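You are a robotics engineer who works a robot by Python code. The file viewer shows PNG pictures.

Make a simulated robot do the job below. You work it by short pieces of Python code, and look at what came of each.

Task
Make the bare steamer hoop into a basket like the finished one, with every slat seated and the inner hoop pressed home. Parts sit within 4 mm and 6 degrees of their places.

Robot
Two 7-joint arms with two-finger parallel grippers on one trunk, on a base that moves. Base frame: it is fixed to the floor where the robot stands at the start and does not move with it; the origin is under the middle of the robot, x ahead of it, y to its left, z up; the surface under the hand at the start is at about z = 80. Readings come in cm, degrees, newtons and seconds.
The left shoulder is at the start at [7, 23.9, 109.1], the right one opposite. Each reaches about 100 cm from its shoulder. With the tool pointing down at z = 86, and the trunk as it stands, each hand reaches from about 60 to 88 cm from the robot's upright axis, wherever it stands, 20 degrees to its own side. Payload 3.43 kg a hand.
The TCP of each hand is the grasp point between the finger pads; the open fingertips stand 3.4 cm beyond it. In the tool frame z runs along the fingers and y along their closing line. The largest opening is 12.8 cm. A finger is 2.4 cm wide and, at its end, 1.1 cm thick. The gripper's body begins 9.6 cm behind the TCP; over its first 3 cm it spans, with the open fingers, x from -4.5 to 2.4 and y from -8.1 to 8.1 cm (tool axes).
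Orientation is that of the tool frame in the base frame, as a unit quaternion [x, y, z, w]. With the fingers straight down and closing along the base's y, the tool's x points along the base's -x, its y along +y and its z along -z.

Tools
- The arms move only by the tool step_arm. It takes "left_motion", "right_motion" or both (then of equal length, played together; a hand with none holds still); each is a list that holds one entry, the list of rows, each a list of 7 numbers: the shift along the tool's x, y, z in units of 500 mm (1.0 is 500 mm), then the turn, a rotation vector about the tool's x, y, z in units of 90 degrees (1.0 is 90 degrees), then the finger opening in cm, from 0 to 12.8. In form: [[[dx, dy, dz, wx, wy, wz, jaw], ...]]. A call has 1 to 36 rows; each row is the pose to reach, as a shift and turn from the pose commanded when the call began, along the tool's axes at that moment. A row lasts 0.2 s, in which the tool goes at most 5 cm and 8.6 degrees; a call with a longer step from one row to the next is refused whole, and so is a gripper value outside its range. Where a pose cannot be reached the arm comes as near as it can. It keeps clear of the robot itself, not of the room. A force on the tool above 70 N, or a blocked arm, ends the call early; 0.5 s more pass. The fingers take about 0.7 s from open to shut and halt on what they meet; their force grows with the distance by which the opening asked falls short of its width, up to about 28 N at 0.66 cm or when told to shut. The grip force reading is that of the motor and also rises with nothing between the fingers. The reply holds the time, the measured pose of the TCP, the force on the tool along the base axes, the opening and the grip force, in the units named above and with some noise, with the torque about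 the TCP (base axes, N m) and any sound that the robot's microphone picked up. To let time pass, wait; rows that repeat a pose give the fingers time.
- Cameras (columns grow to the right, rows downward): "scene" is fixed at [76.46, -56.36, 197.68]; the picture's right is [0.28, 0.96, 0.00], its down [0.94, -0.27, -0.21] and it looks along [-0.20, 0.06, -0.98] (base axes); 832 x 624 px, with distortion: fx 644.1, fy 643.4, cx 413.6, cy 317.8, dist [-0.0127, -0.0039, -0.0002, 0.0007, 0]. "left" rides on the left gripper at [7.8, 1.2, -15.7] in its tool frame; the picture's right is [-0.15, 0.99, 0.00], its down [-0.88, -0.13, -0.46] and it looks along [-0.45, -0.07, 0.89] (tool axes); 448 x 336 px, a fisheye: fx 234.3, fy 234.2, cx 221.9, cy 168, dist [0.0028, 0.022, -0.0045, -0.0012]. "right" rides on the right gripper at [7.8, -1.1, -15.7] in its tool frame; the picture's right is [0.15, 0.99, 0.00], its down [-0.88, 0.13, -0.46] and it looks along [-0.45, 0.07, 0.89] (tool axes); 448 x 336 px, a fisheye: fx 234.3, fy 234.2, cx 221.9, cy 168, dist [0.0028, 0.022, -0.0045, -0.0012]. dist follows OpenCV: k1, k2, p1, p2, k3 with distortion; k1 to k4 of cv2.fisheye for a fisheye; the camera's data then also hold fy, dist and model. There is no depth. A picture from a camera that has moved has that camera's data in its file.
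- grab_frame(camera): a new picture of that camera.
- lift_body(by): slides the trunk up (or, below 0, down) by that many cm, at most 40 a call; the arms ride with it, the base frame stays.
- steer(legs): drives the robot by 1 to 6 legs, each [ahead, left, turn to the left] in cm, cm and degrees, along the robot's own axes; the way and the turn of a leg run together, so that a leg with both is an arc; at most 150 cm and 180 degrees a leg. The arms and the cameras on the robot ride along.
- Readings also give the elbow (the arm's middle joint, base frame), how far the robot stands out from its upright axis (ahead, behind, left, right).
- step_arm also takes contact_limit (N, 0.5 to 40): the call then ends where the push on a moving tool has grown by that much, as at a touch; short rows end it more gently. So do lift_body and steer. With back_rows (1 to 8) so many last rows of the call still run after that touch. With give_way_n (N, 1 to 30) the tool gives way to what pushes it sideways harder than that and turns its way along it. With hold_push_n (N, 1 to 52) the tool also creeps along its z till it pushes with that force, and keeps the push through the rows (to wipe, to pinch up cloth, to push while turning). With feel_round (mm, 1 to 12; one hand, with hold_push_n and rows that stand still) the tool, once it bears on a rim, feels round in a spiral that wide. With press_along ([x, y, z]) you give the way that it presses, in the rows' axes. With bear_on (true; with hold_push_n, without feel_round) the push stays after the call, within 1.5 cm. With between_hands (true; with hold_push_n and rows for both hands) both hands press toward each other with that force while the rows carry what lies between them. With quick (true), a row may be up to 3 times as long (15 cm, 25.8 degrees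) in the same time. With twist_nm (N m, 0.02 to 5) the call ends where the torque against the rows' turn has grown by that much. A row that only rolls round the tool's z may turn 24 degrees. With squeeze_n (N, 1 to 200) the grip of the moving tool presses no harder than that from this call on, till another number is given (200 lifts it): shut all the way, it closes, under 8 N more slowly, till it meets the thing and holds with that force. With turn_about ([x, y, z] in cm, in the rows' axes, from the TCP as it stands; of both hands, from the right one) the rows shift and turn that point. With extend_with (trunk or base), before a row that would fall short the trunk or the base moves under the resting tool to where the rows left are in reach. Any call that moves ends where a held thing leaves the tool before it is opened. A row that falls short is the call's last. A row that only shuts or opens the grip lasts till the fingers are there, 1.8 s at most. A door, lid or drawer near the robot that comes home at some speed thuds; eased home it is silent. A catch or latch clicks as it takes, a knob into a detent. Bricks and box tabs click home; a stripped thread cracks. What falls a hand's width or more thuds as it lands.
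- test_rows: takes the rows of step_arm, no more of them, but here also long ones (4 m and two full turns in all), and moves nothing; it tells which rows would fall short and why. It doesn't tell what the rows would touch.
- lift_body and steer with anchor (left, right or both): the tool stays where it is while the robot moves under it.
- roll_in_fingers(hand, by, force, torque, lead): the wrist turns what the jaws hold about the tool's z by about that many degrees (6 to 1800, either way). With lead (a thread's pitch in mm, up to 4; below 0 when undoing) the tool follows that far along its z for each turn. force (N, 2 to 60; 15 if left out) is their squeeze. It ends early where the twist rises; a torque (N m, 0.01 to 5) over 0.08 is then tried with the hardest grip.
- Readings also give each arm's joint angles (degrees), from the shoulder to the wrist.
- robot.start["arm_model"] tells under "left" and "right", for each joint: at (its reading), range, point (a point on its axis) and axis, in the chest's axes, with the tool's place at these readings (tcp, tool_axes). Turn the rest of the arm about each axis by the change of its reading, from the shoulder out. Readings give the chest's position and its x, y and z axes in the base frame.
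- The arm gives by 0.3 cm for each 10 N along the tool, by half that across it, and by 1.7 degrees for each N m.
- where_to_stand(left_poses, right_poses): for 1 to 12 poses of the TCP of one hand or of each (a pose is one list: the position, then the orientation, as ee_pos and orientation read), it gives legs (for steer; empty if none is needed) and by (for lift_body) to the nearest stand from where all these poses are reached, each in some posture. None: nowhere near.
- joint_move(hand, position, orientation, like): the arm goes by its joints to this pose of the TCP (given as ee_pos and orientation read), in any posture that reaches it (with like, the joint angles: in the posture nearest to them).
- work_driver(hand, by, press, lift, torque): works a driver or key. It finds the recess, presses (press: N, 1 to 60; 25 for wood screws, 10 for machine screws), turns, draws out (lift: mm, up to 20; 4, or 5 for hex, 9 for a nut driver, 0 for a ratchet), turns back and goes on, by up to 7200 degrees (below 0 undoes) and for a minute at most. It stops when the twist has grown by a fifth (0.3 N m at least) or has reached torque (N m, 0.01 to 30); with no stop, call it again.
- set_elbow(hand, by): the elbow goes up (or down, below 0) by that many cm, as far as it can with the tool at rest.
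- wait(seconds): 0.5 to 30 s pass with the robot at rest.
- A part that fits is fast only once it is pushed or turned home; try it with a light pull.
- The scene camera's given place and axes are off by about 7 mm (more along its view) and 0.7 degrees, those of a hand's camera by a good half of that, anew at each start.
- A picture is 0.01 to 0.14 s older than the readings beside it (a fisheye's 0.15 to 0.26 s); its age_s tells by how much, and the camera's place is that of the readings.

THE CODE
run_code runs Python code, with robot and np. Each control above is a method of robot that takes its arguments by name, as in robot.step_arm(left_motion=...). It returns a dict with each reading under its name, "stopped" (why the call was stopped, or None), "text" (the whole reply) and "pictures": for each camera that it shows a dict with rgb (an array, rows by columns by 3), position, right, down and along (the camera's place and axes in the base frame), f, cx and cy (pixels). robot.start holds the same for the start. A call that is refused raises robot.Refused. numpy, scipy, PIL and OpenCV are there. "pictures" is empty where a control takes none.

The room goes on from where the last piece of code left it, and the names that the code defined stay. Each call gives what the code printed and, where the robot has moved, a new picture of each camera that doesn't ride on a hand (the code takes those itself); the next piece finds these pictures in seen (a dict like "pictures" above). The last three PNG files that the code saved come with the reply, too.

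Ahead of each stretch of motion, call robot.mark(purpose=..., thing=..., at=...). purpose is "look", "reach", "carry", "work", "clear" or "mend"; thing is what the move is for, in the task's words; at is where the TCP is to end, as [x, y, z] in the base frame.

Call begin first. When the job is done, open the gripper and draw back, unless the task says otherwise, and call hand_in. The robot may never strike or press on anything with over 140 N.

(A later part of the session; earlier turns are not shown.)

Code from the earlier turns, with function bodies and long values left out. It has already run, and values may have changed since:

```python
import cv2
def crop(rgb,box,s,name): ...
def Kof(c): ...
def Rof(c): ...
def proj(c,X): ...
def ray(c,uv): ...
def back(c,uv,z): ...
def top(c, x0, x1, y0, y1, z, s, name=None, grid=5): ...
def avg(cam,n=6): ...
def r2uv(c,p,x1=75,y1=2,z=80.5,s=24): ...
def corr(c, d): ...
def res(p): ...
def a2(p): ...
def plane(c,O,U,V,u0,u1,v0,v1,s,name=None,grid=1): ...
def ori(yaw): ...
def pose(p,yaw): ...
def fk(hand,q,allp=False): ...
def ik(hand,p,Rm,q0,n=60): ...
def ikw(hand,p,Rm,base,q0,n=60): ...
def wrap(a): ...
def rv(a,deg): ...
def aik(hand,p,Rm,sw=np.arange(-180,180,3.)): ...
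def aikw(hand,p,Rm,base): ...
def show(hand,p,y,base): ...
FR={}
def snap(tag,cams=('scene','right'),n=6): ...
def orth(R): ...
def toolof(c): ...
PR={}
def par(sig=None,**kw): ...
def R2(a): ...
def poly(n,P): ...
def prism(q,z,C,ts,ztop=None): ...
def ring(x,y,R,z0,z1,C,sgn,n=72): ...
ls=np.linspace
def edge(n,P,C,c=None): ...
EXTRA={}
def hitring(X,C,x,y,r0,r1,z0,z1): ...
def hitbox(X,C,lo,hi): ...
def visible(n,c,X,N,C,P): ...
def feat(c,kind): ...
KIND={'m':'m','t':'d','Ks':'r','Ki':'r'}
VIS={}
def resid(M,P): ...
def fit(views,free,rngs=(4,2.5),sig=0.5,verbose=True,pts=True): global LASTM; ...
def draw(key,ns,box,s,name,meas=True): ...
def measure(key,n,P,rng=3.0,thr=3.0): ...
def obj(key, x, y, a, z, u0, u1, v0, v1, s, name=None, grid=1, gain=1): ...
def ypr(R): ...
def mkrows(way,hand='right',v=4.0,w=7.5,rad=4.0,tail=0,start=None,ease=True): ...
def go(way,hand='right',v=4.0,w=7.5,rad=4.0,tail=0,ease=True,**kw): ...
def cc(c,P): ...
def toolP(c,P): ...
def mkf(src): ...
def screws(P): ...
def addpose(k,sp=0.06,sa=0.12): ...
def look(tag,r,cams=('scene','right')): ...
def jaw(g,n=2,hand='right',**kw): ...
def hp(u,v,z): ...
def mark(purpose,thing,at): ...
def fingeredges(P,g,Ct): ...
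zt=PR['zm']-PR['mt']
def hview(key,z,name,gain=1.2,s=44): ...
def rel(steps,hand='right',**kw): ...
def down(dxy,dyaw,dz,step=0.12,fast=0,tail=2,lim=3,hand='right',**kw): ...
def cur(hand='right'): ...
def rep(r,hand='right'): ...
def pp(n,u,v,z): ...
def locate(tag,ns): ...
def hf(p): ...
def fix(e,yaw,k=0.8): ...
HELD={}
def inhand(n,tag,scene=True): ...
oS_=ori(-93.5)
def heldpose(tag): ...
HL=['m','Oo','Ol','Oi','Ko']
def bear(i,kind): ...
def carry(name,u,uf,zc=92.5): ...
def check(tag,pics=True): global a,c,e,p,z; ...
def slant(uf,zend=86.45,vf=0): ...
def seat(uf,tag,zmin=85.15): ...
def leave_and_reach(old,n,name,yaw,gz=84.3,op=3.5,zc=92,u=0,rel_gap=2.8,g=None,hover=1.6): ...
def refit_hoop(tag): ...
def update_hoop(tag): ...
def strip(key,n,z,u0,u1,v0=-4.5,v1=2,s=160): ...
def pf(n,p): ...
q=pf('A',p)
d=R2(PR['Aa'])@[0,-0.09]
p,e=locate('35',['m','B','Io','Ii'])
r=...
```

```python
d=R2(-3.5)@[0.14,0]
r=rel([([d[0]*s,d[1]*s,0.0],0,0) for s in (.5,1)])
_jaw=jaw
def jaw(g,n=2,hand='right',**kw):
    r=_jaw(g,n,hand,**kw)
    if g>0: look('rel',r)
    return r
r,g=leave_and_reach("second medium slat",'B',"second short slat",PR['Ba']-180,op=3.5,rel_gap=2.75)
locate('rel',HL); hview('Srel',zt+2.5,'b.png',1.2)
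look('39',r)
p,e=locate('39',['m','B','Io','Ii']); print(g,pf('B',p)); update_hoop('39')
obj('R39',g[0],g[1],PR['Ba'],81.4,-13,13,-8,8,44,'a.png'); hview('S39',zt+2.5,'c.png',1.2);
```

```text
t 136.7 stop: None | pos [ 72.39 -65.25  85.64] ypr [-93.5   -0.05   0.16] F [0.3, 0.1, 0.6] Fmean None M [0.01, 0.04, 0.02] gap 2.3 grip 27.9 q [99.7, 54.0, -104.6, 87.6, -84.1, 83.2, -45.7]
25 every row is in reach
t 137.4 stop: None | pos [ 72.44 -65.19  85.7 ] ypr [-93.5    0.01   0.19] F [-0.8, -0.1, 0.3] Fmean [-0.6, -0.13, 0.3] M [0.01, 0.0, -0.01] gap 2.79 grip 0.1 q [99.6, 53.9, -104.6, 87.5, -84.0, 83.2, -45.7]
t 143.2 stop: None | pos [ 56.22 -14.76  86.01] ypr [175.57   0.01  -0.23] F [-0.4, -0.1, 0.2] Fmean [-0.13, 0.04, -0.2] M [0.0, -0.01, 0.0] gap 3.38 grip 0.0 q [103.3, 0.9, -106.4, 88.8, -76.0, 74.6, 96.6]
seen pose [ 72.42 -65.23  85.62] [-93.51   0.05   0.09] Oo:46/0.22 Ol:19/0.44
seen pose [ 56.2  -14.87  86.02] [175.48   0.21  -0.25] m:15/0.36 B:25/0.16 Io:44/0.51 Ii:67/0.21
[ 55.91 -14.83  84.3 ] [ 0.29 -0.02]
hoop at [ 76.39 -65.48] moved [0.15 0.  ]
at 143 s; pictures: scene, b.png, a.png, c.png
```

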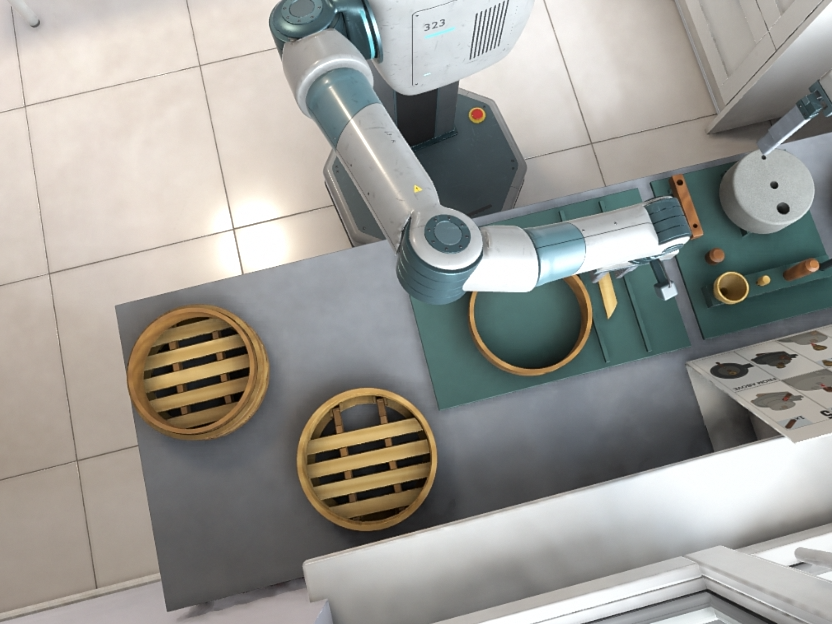

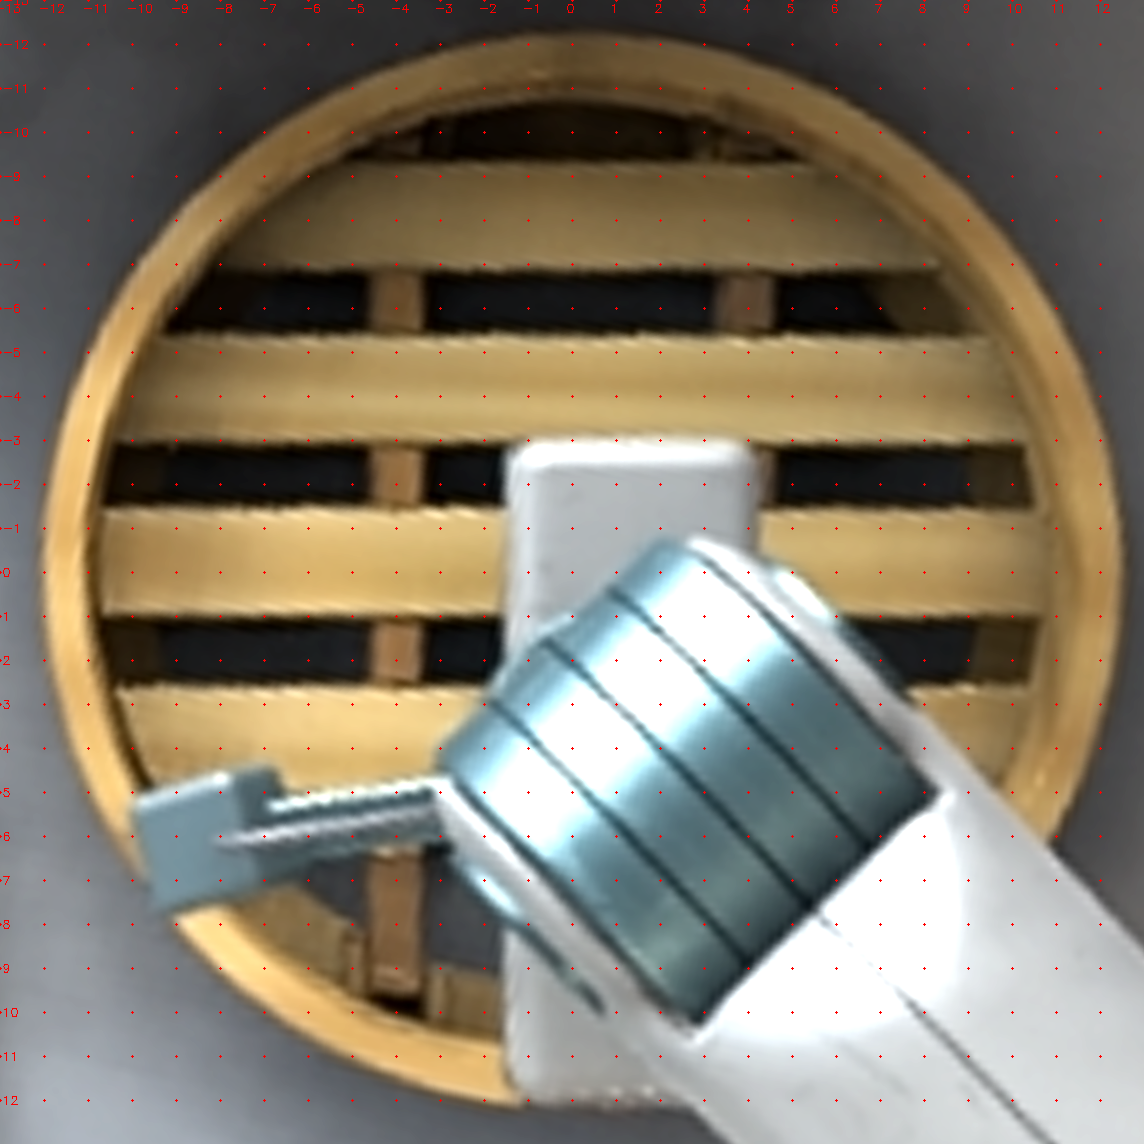

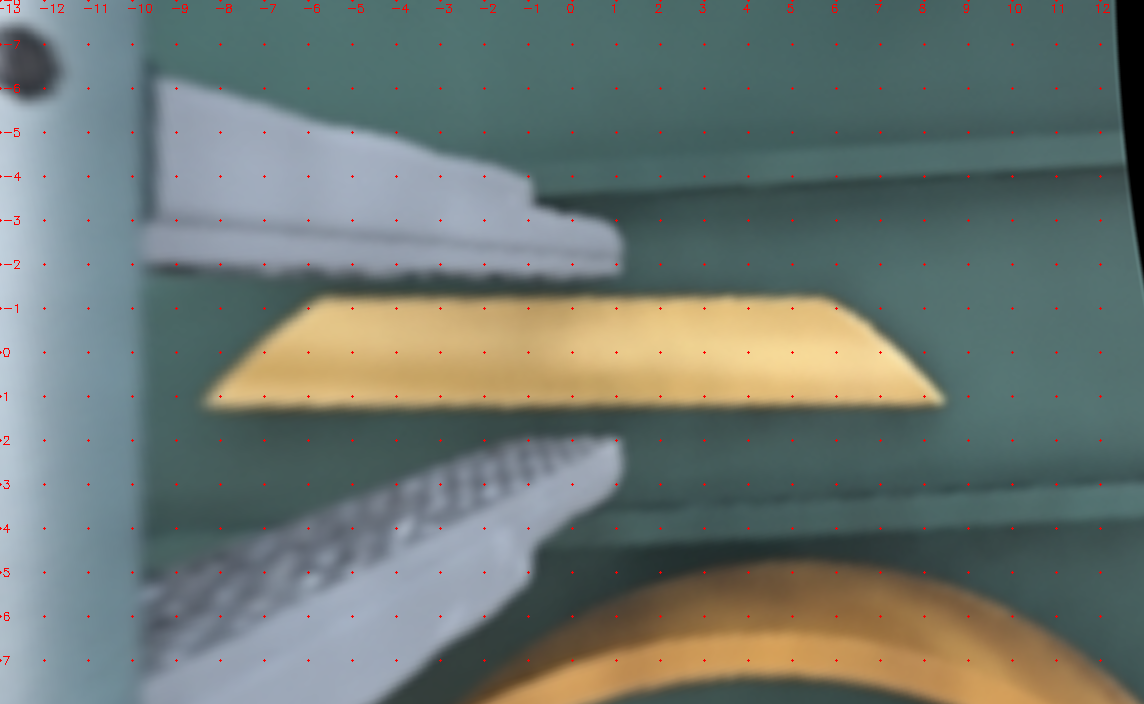

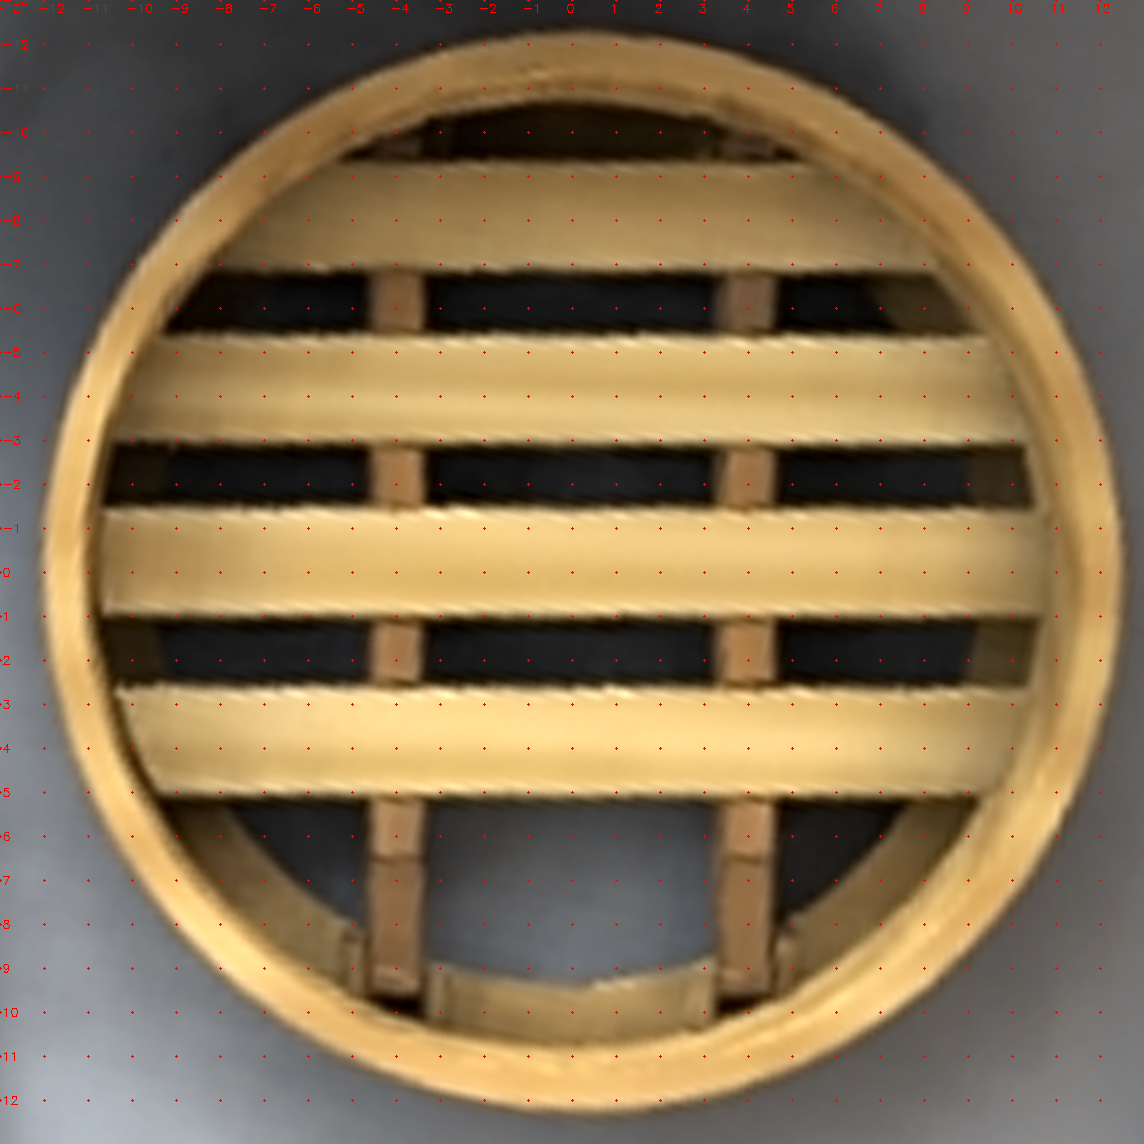

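```python
jaw=_jaw
pc,_=cur()
r=down((g[:2]-p[:2])*0.85,fix(e,PR['Ba']-180,0.5),pc[2]-83.9,step=0.1,fast=1.2,tail=0,lim=2.5)
assert abs(cur()[0][2]-84.27)<0.17
r=jaw(0)
look('40',r); p,e=locate('40',['m','Io','Ii']); inhand('B','40')
assert 2.1<r['right_finger_gap']<2.7
r=carry("second short slat",-7.0,-8); check('41')
```

```text
t 145.8 stop: stopped in row 11 (right hand): the force on the tool changed by as much as was asked; the commanded pose now lies on the row's line, as far along as the tool got | pos [ 55.87 -14.68  84.21] ypr [175.45  -0.02  -0.1 ] F [0.4, -0.7, 0.4] Fmean None M [0.0, -0.01, 0.0] gap 3.38 grip 0.0 q [102.0, 0.6, -107.4, 89.2, -77.4, 73.3, 97.6]
t 146.5 stop: None | pos [ 55.76 -14.63  84.25] ypr [175.53   0.03  -0.19] F [-0.4, 0.5, -0.3] Fmean [0.32, -0.23, 0.27] M [0.04, 0.01, 0.01] gap 2.29 grip 28.6 q [102.0, 0.5, -107.4, 89.1, -77.3, 73.4, 97.6]
seen pose [ 55.82 -14.86  84.27] [175.59   0.25  -0.26] m:14/0.28 Io:36/0.53 Ii:55/0.17
Bx=55.80(0.04)  By=-14.86(0.02)  Ba=-4.32(0.20)
R40 B:13/0.09
in tool [-0.01 -0.02  3.39] yaw off 0.08395392125885337
t 151.7 stop: None | pos [ 69.37 -65.23  89.62] ypr [-93.86  -0.21  -0.02] F [0.7, 0.4, 0.1] Fmean [0.12, 0.2, -0.42] M [-0.01, 0.01, -0.02] gap 2.29 grip 27.8 q [102.6, 57.4, -102.0, 94.7, -83.6, 87.9, -41.6]
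seen pose [ 69.26 -65.28  89.54] [-93.81  -0.14   0.01] m:2/0.10 Oo:48/0.21 Ol:9/0.77
slat in hoop frame [-7.14 -0.24] bottom z 86.15 yaw off -0.22
at 152 s; pictures: scene, a.png, c.png
```

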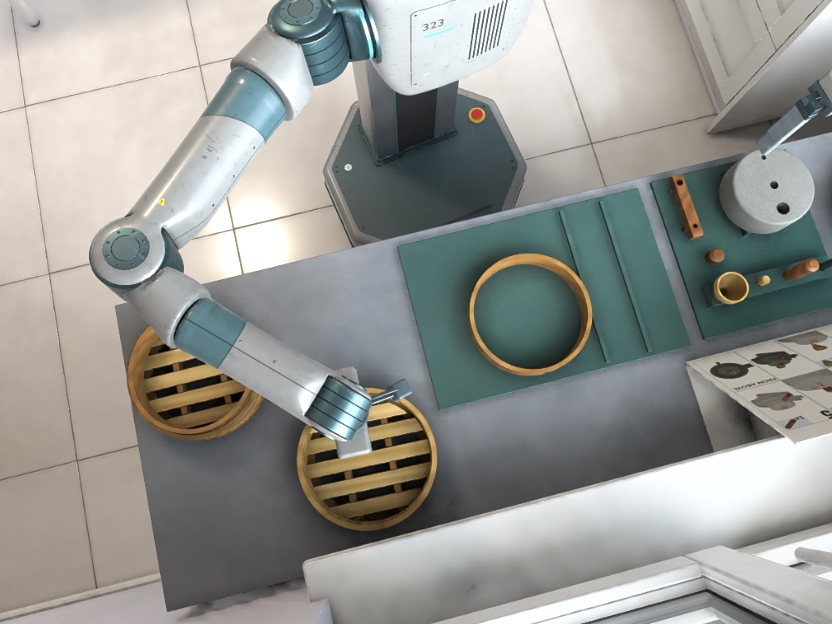

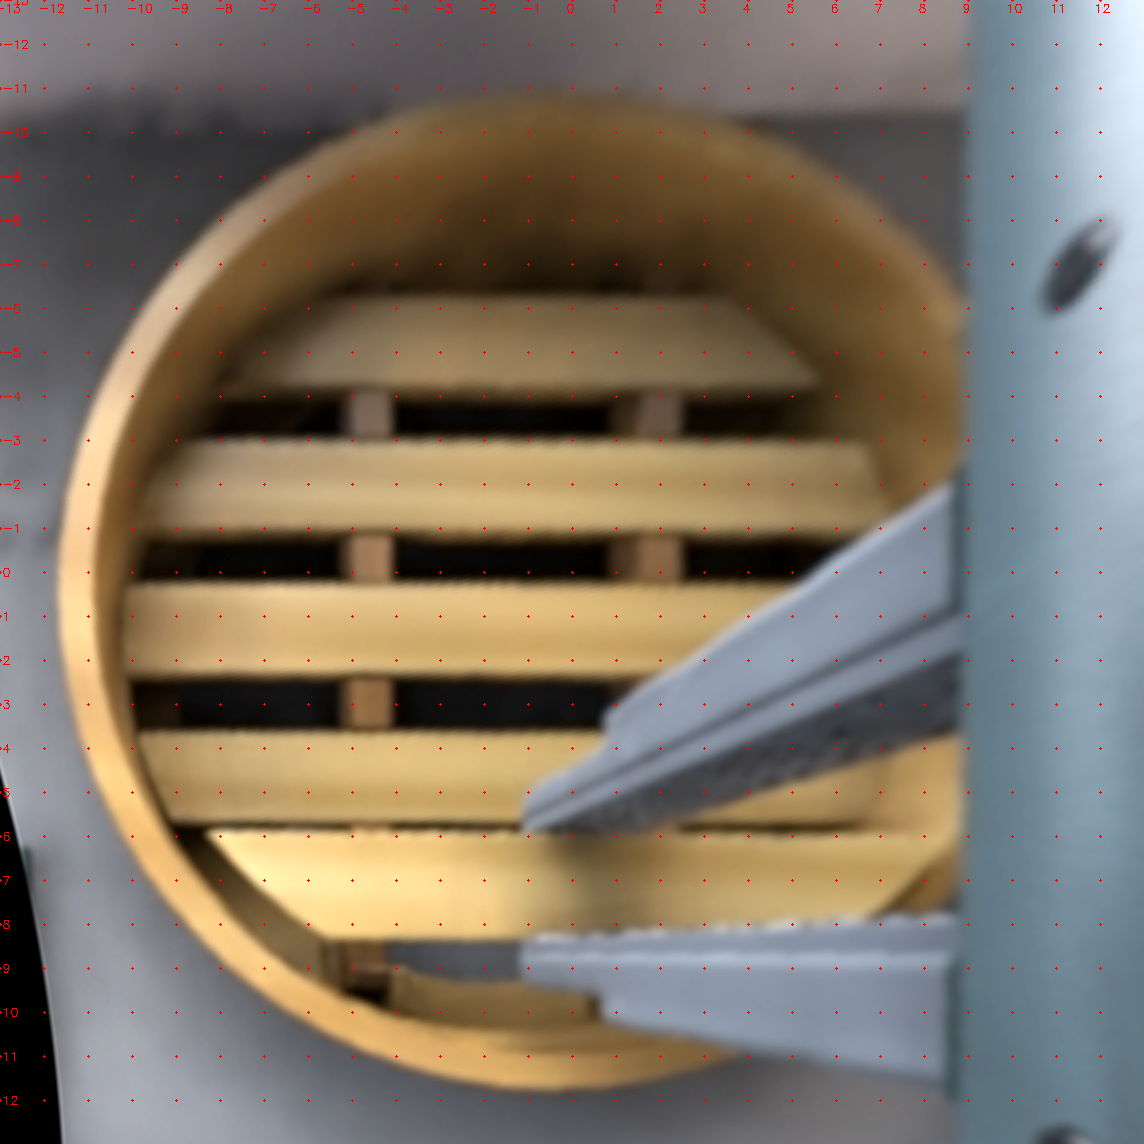

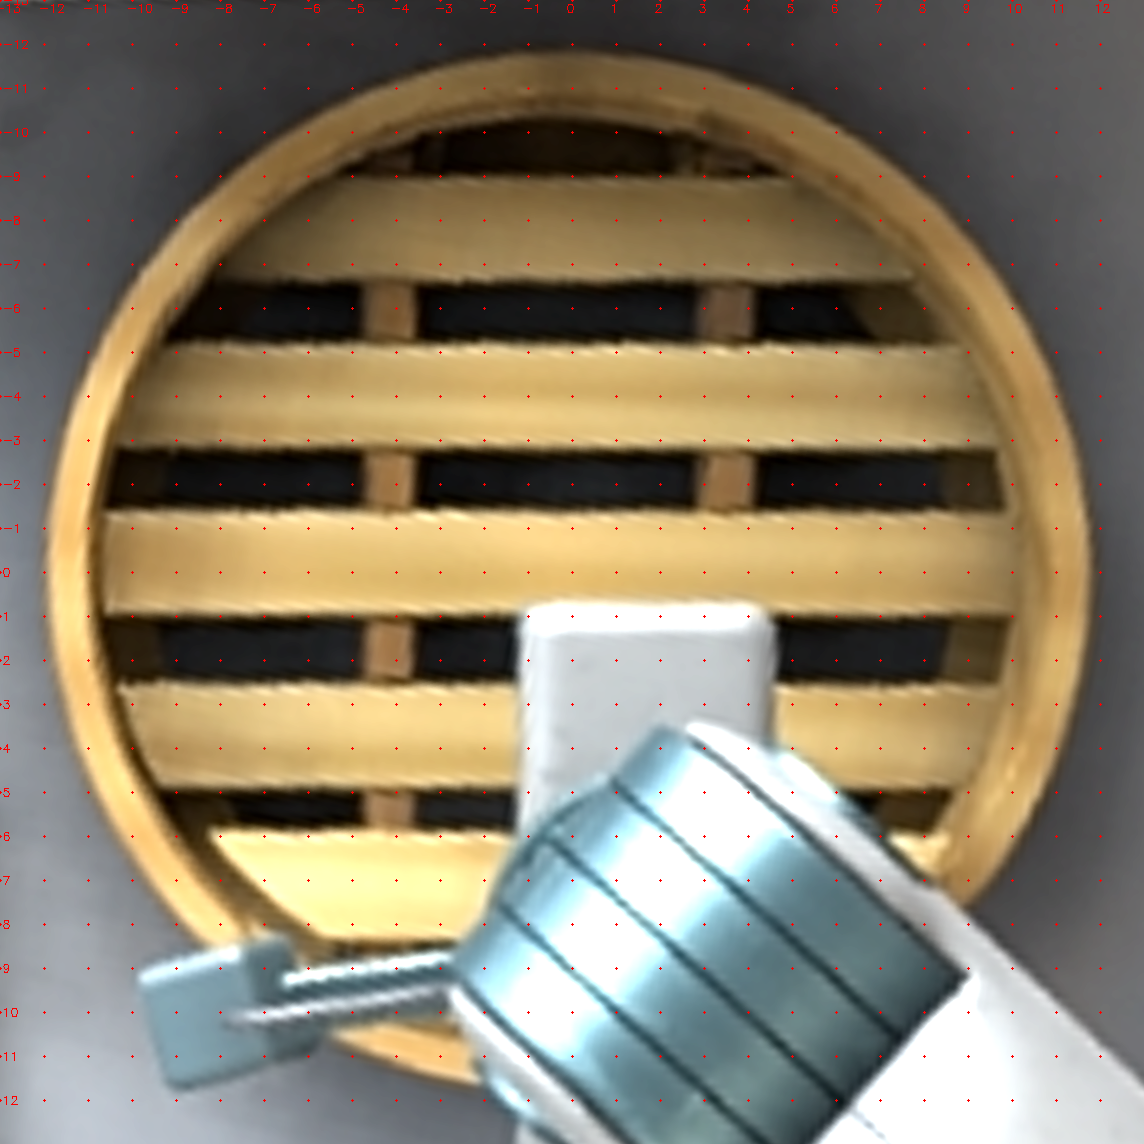

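```python
r=slant(-7.88,zend=86.45,vf=-0.05); check('42',r['stopped'] is not None)
if r['stopped'] is None: r=seat(-7.82,'43')
```

```text
t 154.3 stop: None | pos [ 68.58 -64.94  86.49] ypr [-93.84  -0.2   -0.06] F [-1.1, 0.5, 0.2] Fmean [0.0, 0.18, -0.32] M [0.02, -0.02, -0.01] gap 2.29 grip 28.3 q [99.9, 58.0, -102.5, 96.7, -85.5, 85.1, -40.1]
seen pose [ 68.56 -64.98  86.54] [-93.83  -0.1   -0.13] m:2/0.10 Oo:43/0.27 Ol:7/1.06
slat in hoop frame [-7.86  0.  ] bottom z 83.15 yaw off -0.25
t 157.3 stop: stopped in row 13 (right hand): the force on the tool changed by as much as was asked; the commanded pose now lies on the row's line, as far along as the tool got | pos [ 68.62 -64.79  85.58] ypr [-93.28  -0.14  -0.01] F [0.6, 0.4, -0.1] Fmean None M [-0.03, -0.02, -0.02] gap 2.29 grip 27.7 q [100.5, 57.7, -104.6, 96.6, -85.3, 83.5, -40.7]
seen pose [ 68.58 -64.95  85.57] [-93.35  -0.1   -0.11] m:1/0.01 Oo:42/0.33 Ol:8/1.07
slat in hoop frame [-7.84  0.03] bottom z 82.17 yaw off 0.23
at 157 s; pictures: scene, a.png, c.png
```

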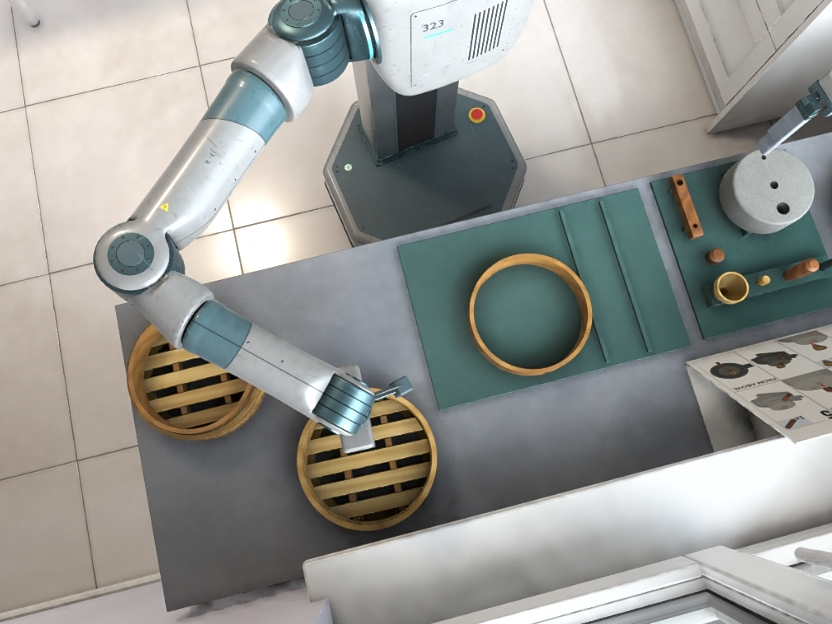

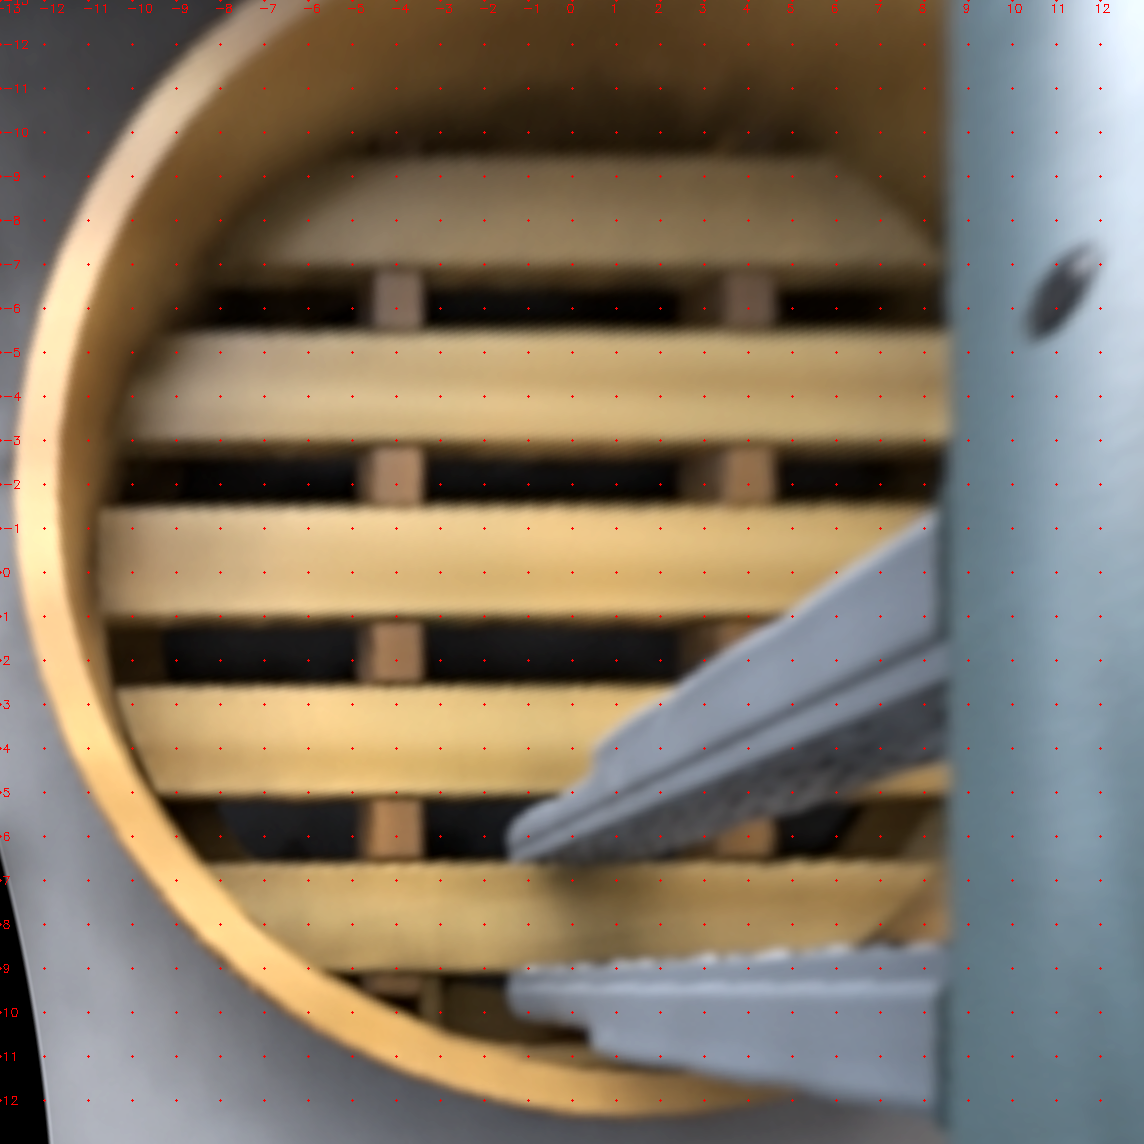

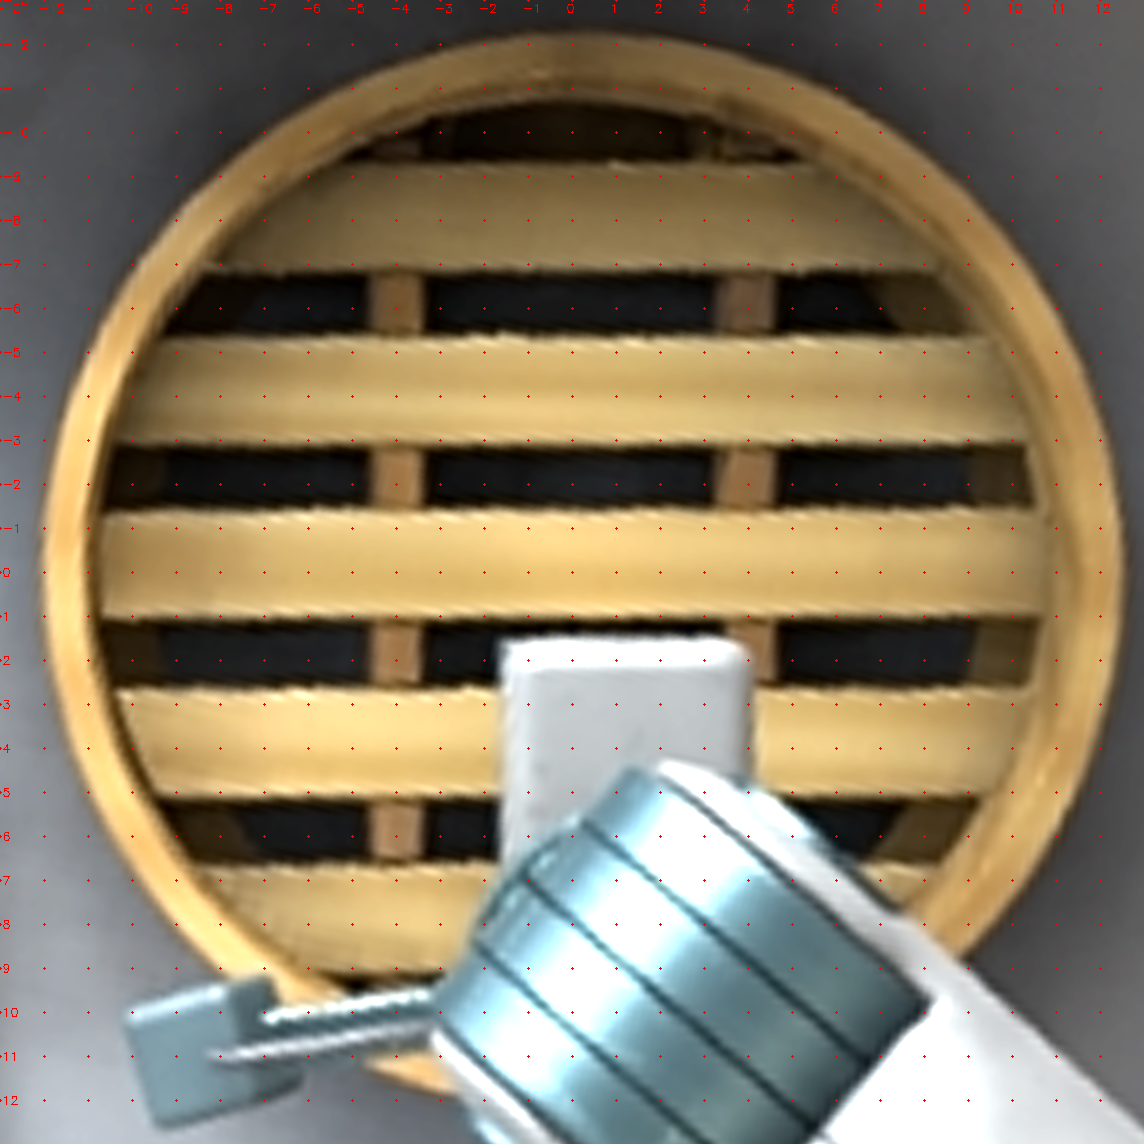

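```python
d=R2(-3.5)@[-0.2,-0.03]
r=rel([([d[0]*s,d[1]*s,0.0],-0.15*s,j) for s,j in ((.5,0),(1,0),(1,0.8))])
mark("clear","second short slat",hp(-8,0,92))
r=rel([([0,0,0.0],0,1.5),([0,0,0.01],0,1.95),([0,0,0.02],0,2.3),([0,0,0.03],0,2.7),([0,0,0.04],0,2.7)])
look('44',r); hview('S44',zt+2.5,'b.png',1.2)
assert r['right_finger_gap']>2.55
p,Q=cur(); RM=(PR['Ir']+PR['IR'])/2; ztop=PR['zm']+PR['IH']
g=np.r_[np.array([PR['Ix'],PR['Iy']])+R2(-3.5)@[-RM,0],ztop-1.35+3.4]
mark("reach","inner hoop",g)
up=[0.2,0.5,0.9,1.5]; sh=Q.inv().apply([0,0,1.])/50
rows=[[*map(float,sh*h),0,0,0,2.7] for h in up]
way=[([p[0],p[1],89.7],Q,2.7),([p[0]-.2,p[1],92],Q,2.7),([g[0],g[1],92],oS_,2.7),([g[0],g[1],89.7],oS_,2.7)]
for w in mkrows(way,v=3.6,rad=2,tail=2,start=(p+[0,0,up[-1]],Q)): rows.append([*map(float,np.array(w[:3])+sh*up[-1]),*w[3:]])
r=robot.step_arm(right_motion=[rows]); rep(r)
look('45',r)
p,e=locate('45',['m','Io','Ii']); print(g); update_hoop('45')
crop(FR['R45']['rgb'],(0,0,448,260),3,'a.png'); hview('S45',zt+2.5,'c.png',1.2);
```

```text
t 158.2 stop: None | pos [ 68.43 -64.9   85.68] ypr [-93.28  -0.14   0.  ] F [0.1, -0.1, -0.2] Fmean None M [-0.02, -0.03, 0.02] gap 2.29 grip 27.7 q [100.6, 58.0, -104.6, 97.0, -85.4, 83.5, -40.5]
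t 159.8 stop: None | pos [ 68.5  -64.94  85.69] ypr [-93.34  -0.02  -0.06] F [-0.7, -0.2, 0.0] Fmean None M [0.01, 0.0, 0.0] gap 2.7 grip 0.1 q [100.5, 57.9, -104.6, 96.8, -85.3, 83.6, -40.6]
t 164.8 stop: None | pos [ 49.44 -30.13  89.85] ypr [-93.37   0.13   0.27] F [-0.2, -0.2, -0.4] Fmean [-0.02, 0.16, 0.02] M [0.0, -0.02, -0.01] gap 2.7 grip 0.0 q [104.3, 22.2, -98.8, 119.7, -80.2, 80.3, 17.3]
seen pose [ 49.46 -30.17  89.99] [-93.51   0.15   0.32] m:16/0.39 Io:54/0.58 Ii:58/0.39
[ 49.3  -30.28  87.43]
hoop at [ 76.24 -65.47] moved [-0.01  0.02]
at 165 s; pictures: scene, b.png, a.png, c.png
```

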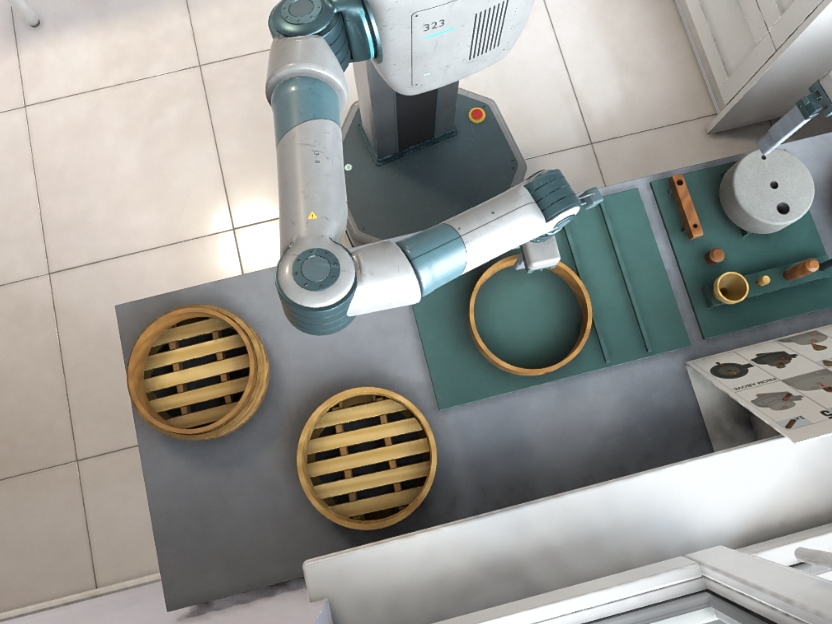

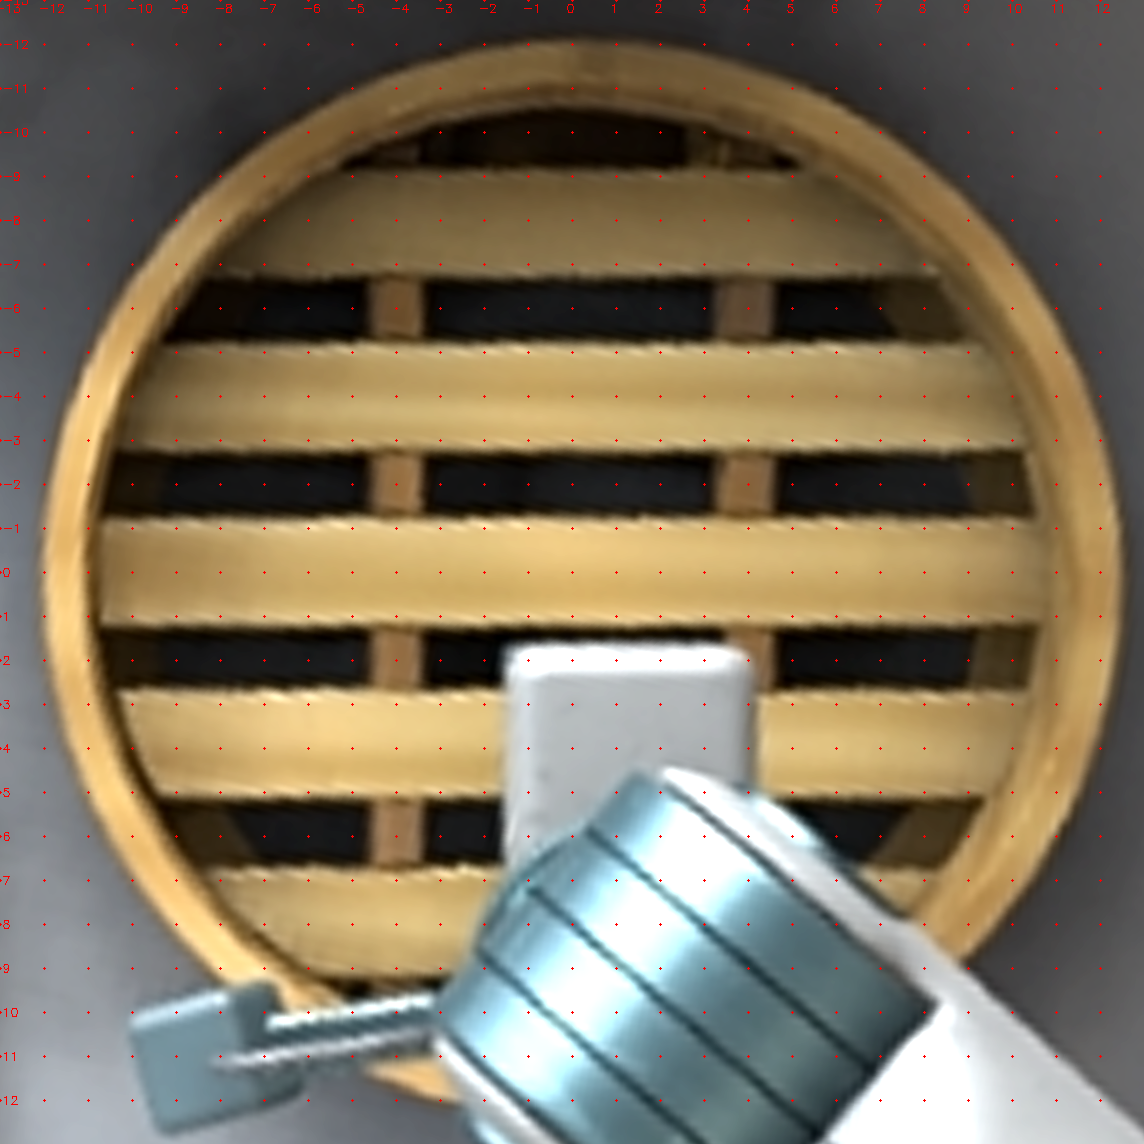

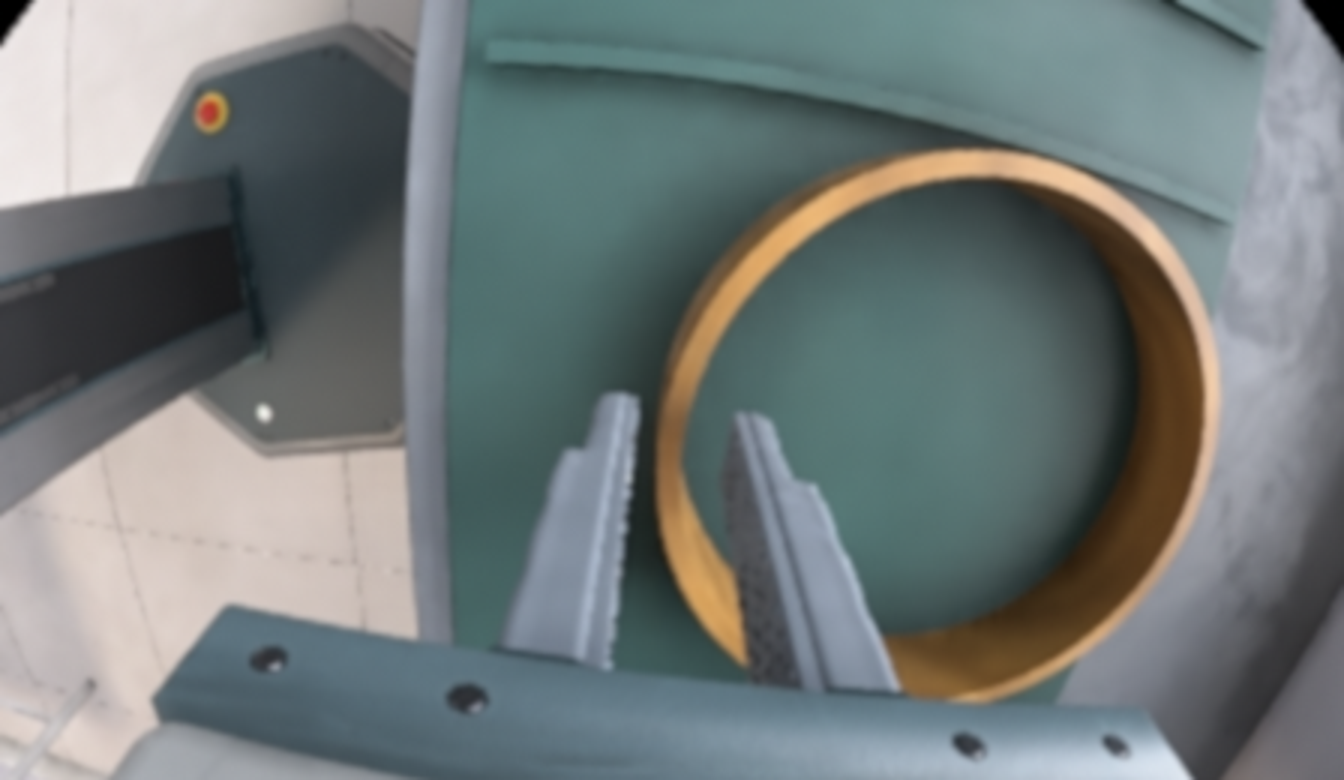

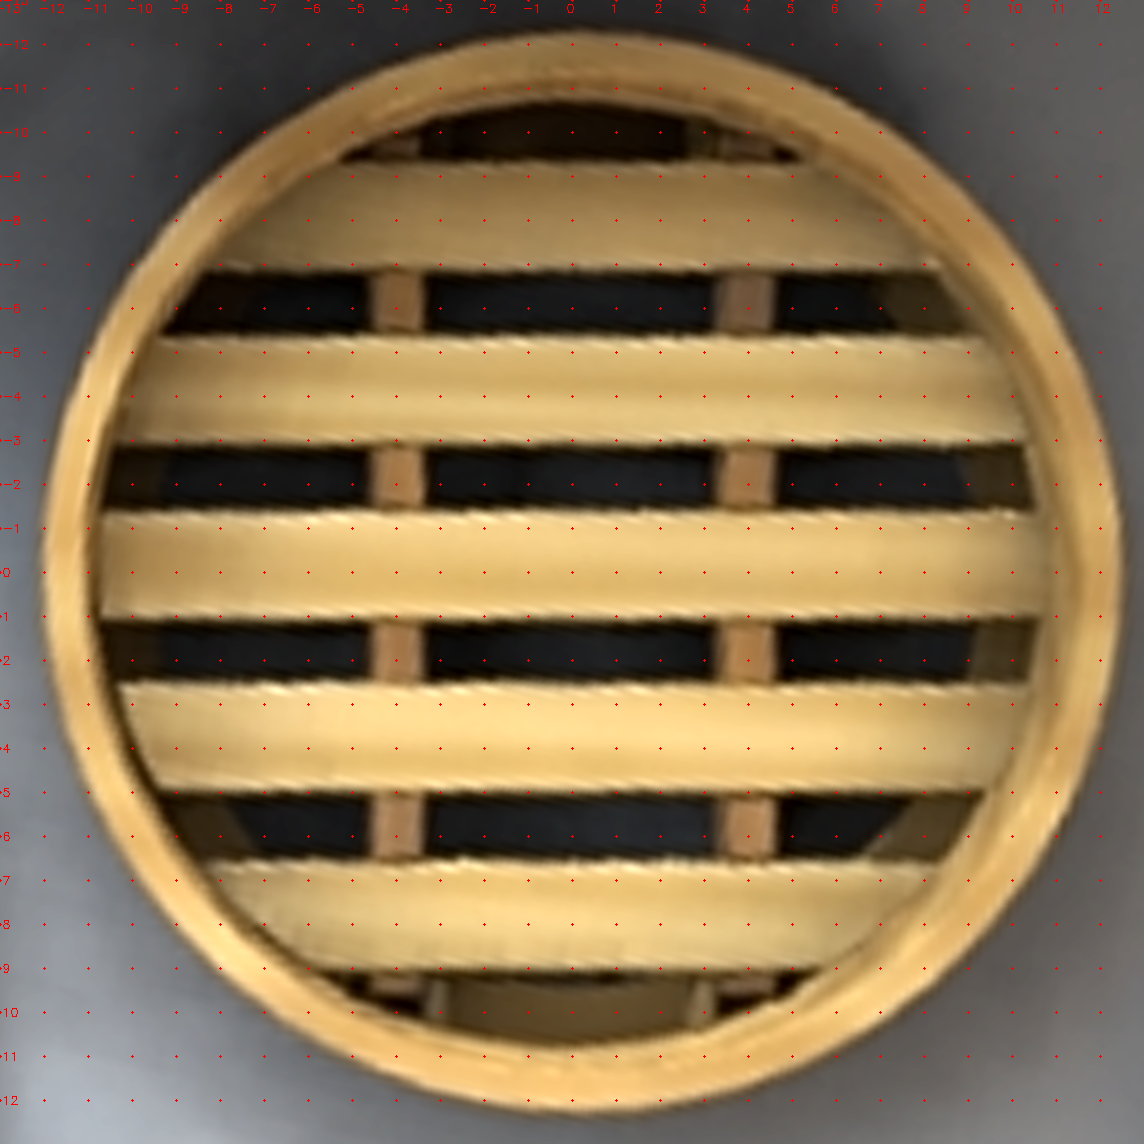

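```python
par(0.3,IRb=10.83,Irb=10.13,IRt=10.83,Irt=10.13); par(1,Jx=PR['Ix'],Jy=PR['Iy'],Jz=PR['zm']+PR['IH']); par(3,Jrx=0,Jry=0)
def ringJ(sgn,part='both',n=96):
    def e(P,C,c):
        R=cv2.Rodrigues(np.radians([P['Jrx'],P['Jry'],0.]))[0]; o=np.array([P['Jx'],P['Jy'],P['Jz']]); Cl=R.T@(C-o)
        an=np.arange(n)*2*np.pi/n; u=np.c_[np.cos(an),np.sin(an)]
        rt,rb=(P['IRt'],P['IRb']) if sgn>0 else (P['Irt'],P['Irb'])
        face=sgn*(u@Cl[:2]-rt)>0
        if part=='top': face[:]=False
        if part=='bot': face[:]=True
        X=np.c_[u*np.where(face,rb,rt)[:,None],np.where(face,-P['IH'],0)]
        return X@R.T+o,np.c_[sgn*u,np.zeros(n)]@R.T,np.c_[-u[:,1],u[:,0],np.zeros(n)]@R.T
    return e
def gripvis(c,X,C,m=0.45):
    v=np.ones(len(X),bool)
    if c['cam']!='scene':
        p,Rt=toolof(c); Xt=(X-p)@Rt; Ct=(C-p)@Rt; g=c['gap']/2
        v&=~hitbox(Xt,Ct,[-1.2-m,g-m,-10],[1.2+m,g+1.6+m,3.4+m])
        v&=~hitbox(Xt,Ct,[-1.2-m,-g-1.6-m,-10],[1.2+m,-g+m,3.4+m])
        v&=~hitbox(Xt,Ct,[-5,-max(7,g+2),-16],[2.6,max(7,g+2),-9.3])
    return v
EXTRA['Jo']=ringJ(1); EXTRA['Ji']=ringJ(-1)
VIS['Jo']=VIS['Ji']=lambda n,c,X,N,C,P:gripvis(c,X,C)
ks=['R2','R5','R11','R17','R23','R35','R40','R45']
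VV={k:['Jo','Ji','m'] for k in ks}; VV['S39']=['Jo','Ji']; FR['S39']['mask']=[(380,0,832,300)]; VV['S0']=['Jo','Ji']; VV['L1']=['Jo','Ji']; VV['L0']=['Jo','Ji']
fit(VV,['Jx','Jy','Jz','IH','IRt','IRb','Irt','Irb']+[k+'_%d'%i for k in ks for i in range(3)],rngs=(2.5,),pts=False)
for i in range(5): par(0.3,**{'s%du'%i:(i-2)*4+.2,'s%dz'%i:82.75,'s%da'%i:0})
def slatedge(i):
    def e(P,C,c):
        q=np.array([(P['s%du'%i]+a*P['sw'],b*7.0) for a,b in ((-1,-1),(1,-1),(1,1),(-1,1))])@R2(P['Oa']+P['s%da'%i]).T+[P['Ox'],P['Oy']]
        t=np.r_[ls(0.02,.1,3),ls(.35,.65,7),ls(.9,.98,3)]
        return prism(q,(P['s%dz'%i]-P['st']*.5,P['s%dz'%i]),C,[[],t if i<4 else t[3:-3],[],t if i>0 else t[3:-3]])
    return e
for i in range(5):
    EXTRA['s%d'%i]=slatedge(i); KIND['s%d'%i]='r'; VIS['s%d'%i]=lambda n,c,X,N,C,P:gripvis(c,X,C)&~hitring(X,C,P['Ox'],P['Oy'],9.3,12,82.9,85.7)
FR['S43']['mask']=[(280,370,380,462),(370,375,420,405)]
Onow=PR['Ox'],PR['Oy']; PR['Ox'],PR['Oy']=76.39,-65.48
fit({k:['s%d'%i for i in range(5)] for k in ('R43','S43')},['s%d%s'%(i,t) for i in range(5) for t in 'uza'],rngs=(3,2),pts=False)
PR['Ox'],PR['Oy']=Onow; print('finished basket slat top',zt+PR['Ks'],'inner hoop top',zt+PR['KH'])
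```

```text
Jx=59.75(0.01)  Jy=-30.93(0.01)  Jz=85.36(0.02)  IH=4.49(0.01)  IRt=10.90(0.01)  IRb=10.79(0.01)  Irt=10.13(0.01)  Irb=10.13(0.01)  R2_0=0.01(0.01)  R2_1=0.05(0.02)  R2_2=0.03(0.02)  R5_0=0.07(0.01)  R5_1=0.01(0.02)  R5_2=-0.00(0.03)  R11_0=0.07(0.02)  R11_1=-0.18(0.01)  R11_2=-0.05(0.02)  R17_0=0.03(0.01)  R17_1=-0.04(0.01)  R17_2=-0.09(0.02)  R23_0=-0.13(0.01)  R23_1=0.09(0.01)  R23_2=0.14(0.02)  R35_0=0.01(0.01)  R35_1=-0.22(0.01)  R35_2=-0.12(0.02)  R40_0=0.06(0.01)  R40_1=-0.25(0.01)  R40_2=0.01(0.02)  R45_0=0.01(0.01)  R45_1=-0.02(0.01)  R45_2=0.14(0.02)
R2 Jo:69/0.48 Ji:67/0.28 m:25/0.39
R5 Jo:40/0.37 Ji:55/0.23 m:4/0.88
R11 Jo:41/0.30 Ji:41/0.41 m:6/0.08
R17 Jo:45/0.39 Ji:58/0.23 m:7/0.44
R23 Jo:38/0.33 Ji:44/0.17 m:14/0.29
R35 Jo:43/0.37 Ji:38/0.17 m:16/0.32
R40 Jo:49/0.39 Ji:76/0.35 m:14/0.29
R45 Jo:71/0.32 Ji:77/0.49 m:16/0.38
S39 Jo:51/0.59 Ji:56/0.51
S0 Jo:94/0.29 Ji:92/0.35
L1 Jo:84/0.31 Ji:88/0.26
L0 Jo:60/0.43 Ji:73/0.43
s0u=-7.85(0.04)  s0z=82.82(0.23)  s0a=0.16(0.20)  s1u=-3.84(0.04)  s1z=82.72(0.10)  s1a=0.00(0.23)  s2u=0.22(0.02)  s2z=82.79(0.05)  s2a=0.03(0.16)  s3u=4.14(0.02)  s3z=82.84(0.04)  s3a=0.08(0.15)  s4u=8.09(0.03)  s4z=82.96(0.04)  s4a=0.02(0.21)
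R43 s0:3/0.22 s1:11/0.27 s2:21/0.47 s3:25/0.59 s4:10/0.10
S43 s0:2/0.19 s1:6/0.15 s2:16/0.15 s3:26/0.12 s4:11/0.10
finished basket slat top 82.77320325863512 inner hoop top 87.36848502081624
at 165 s; pictures: none, as the robot has not moved
```

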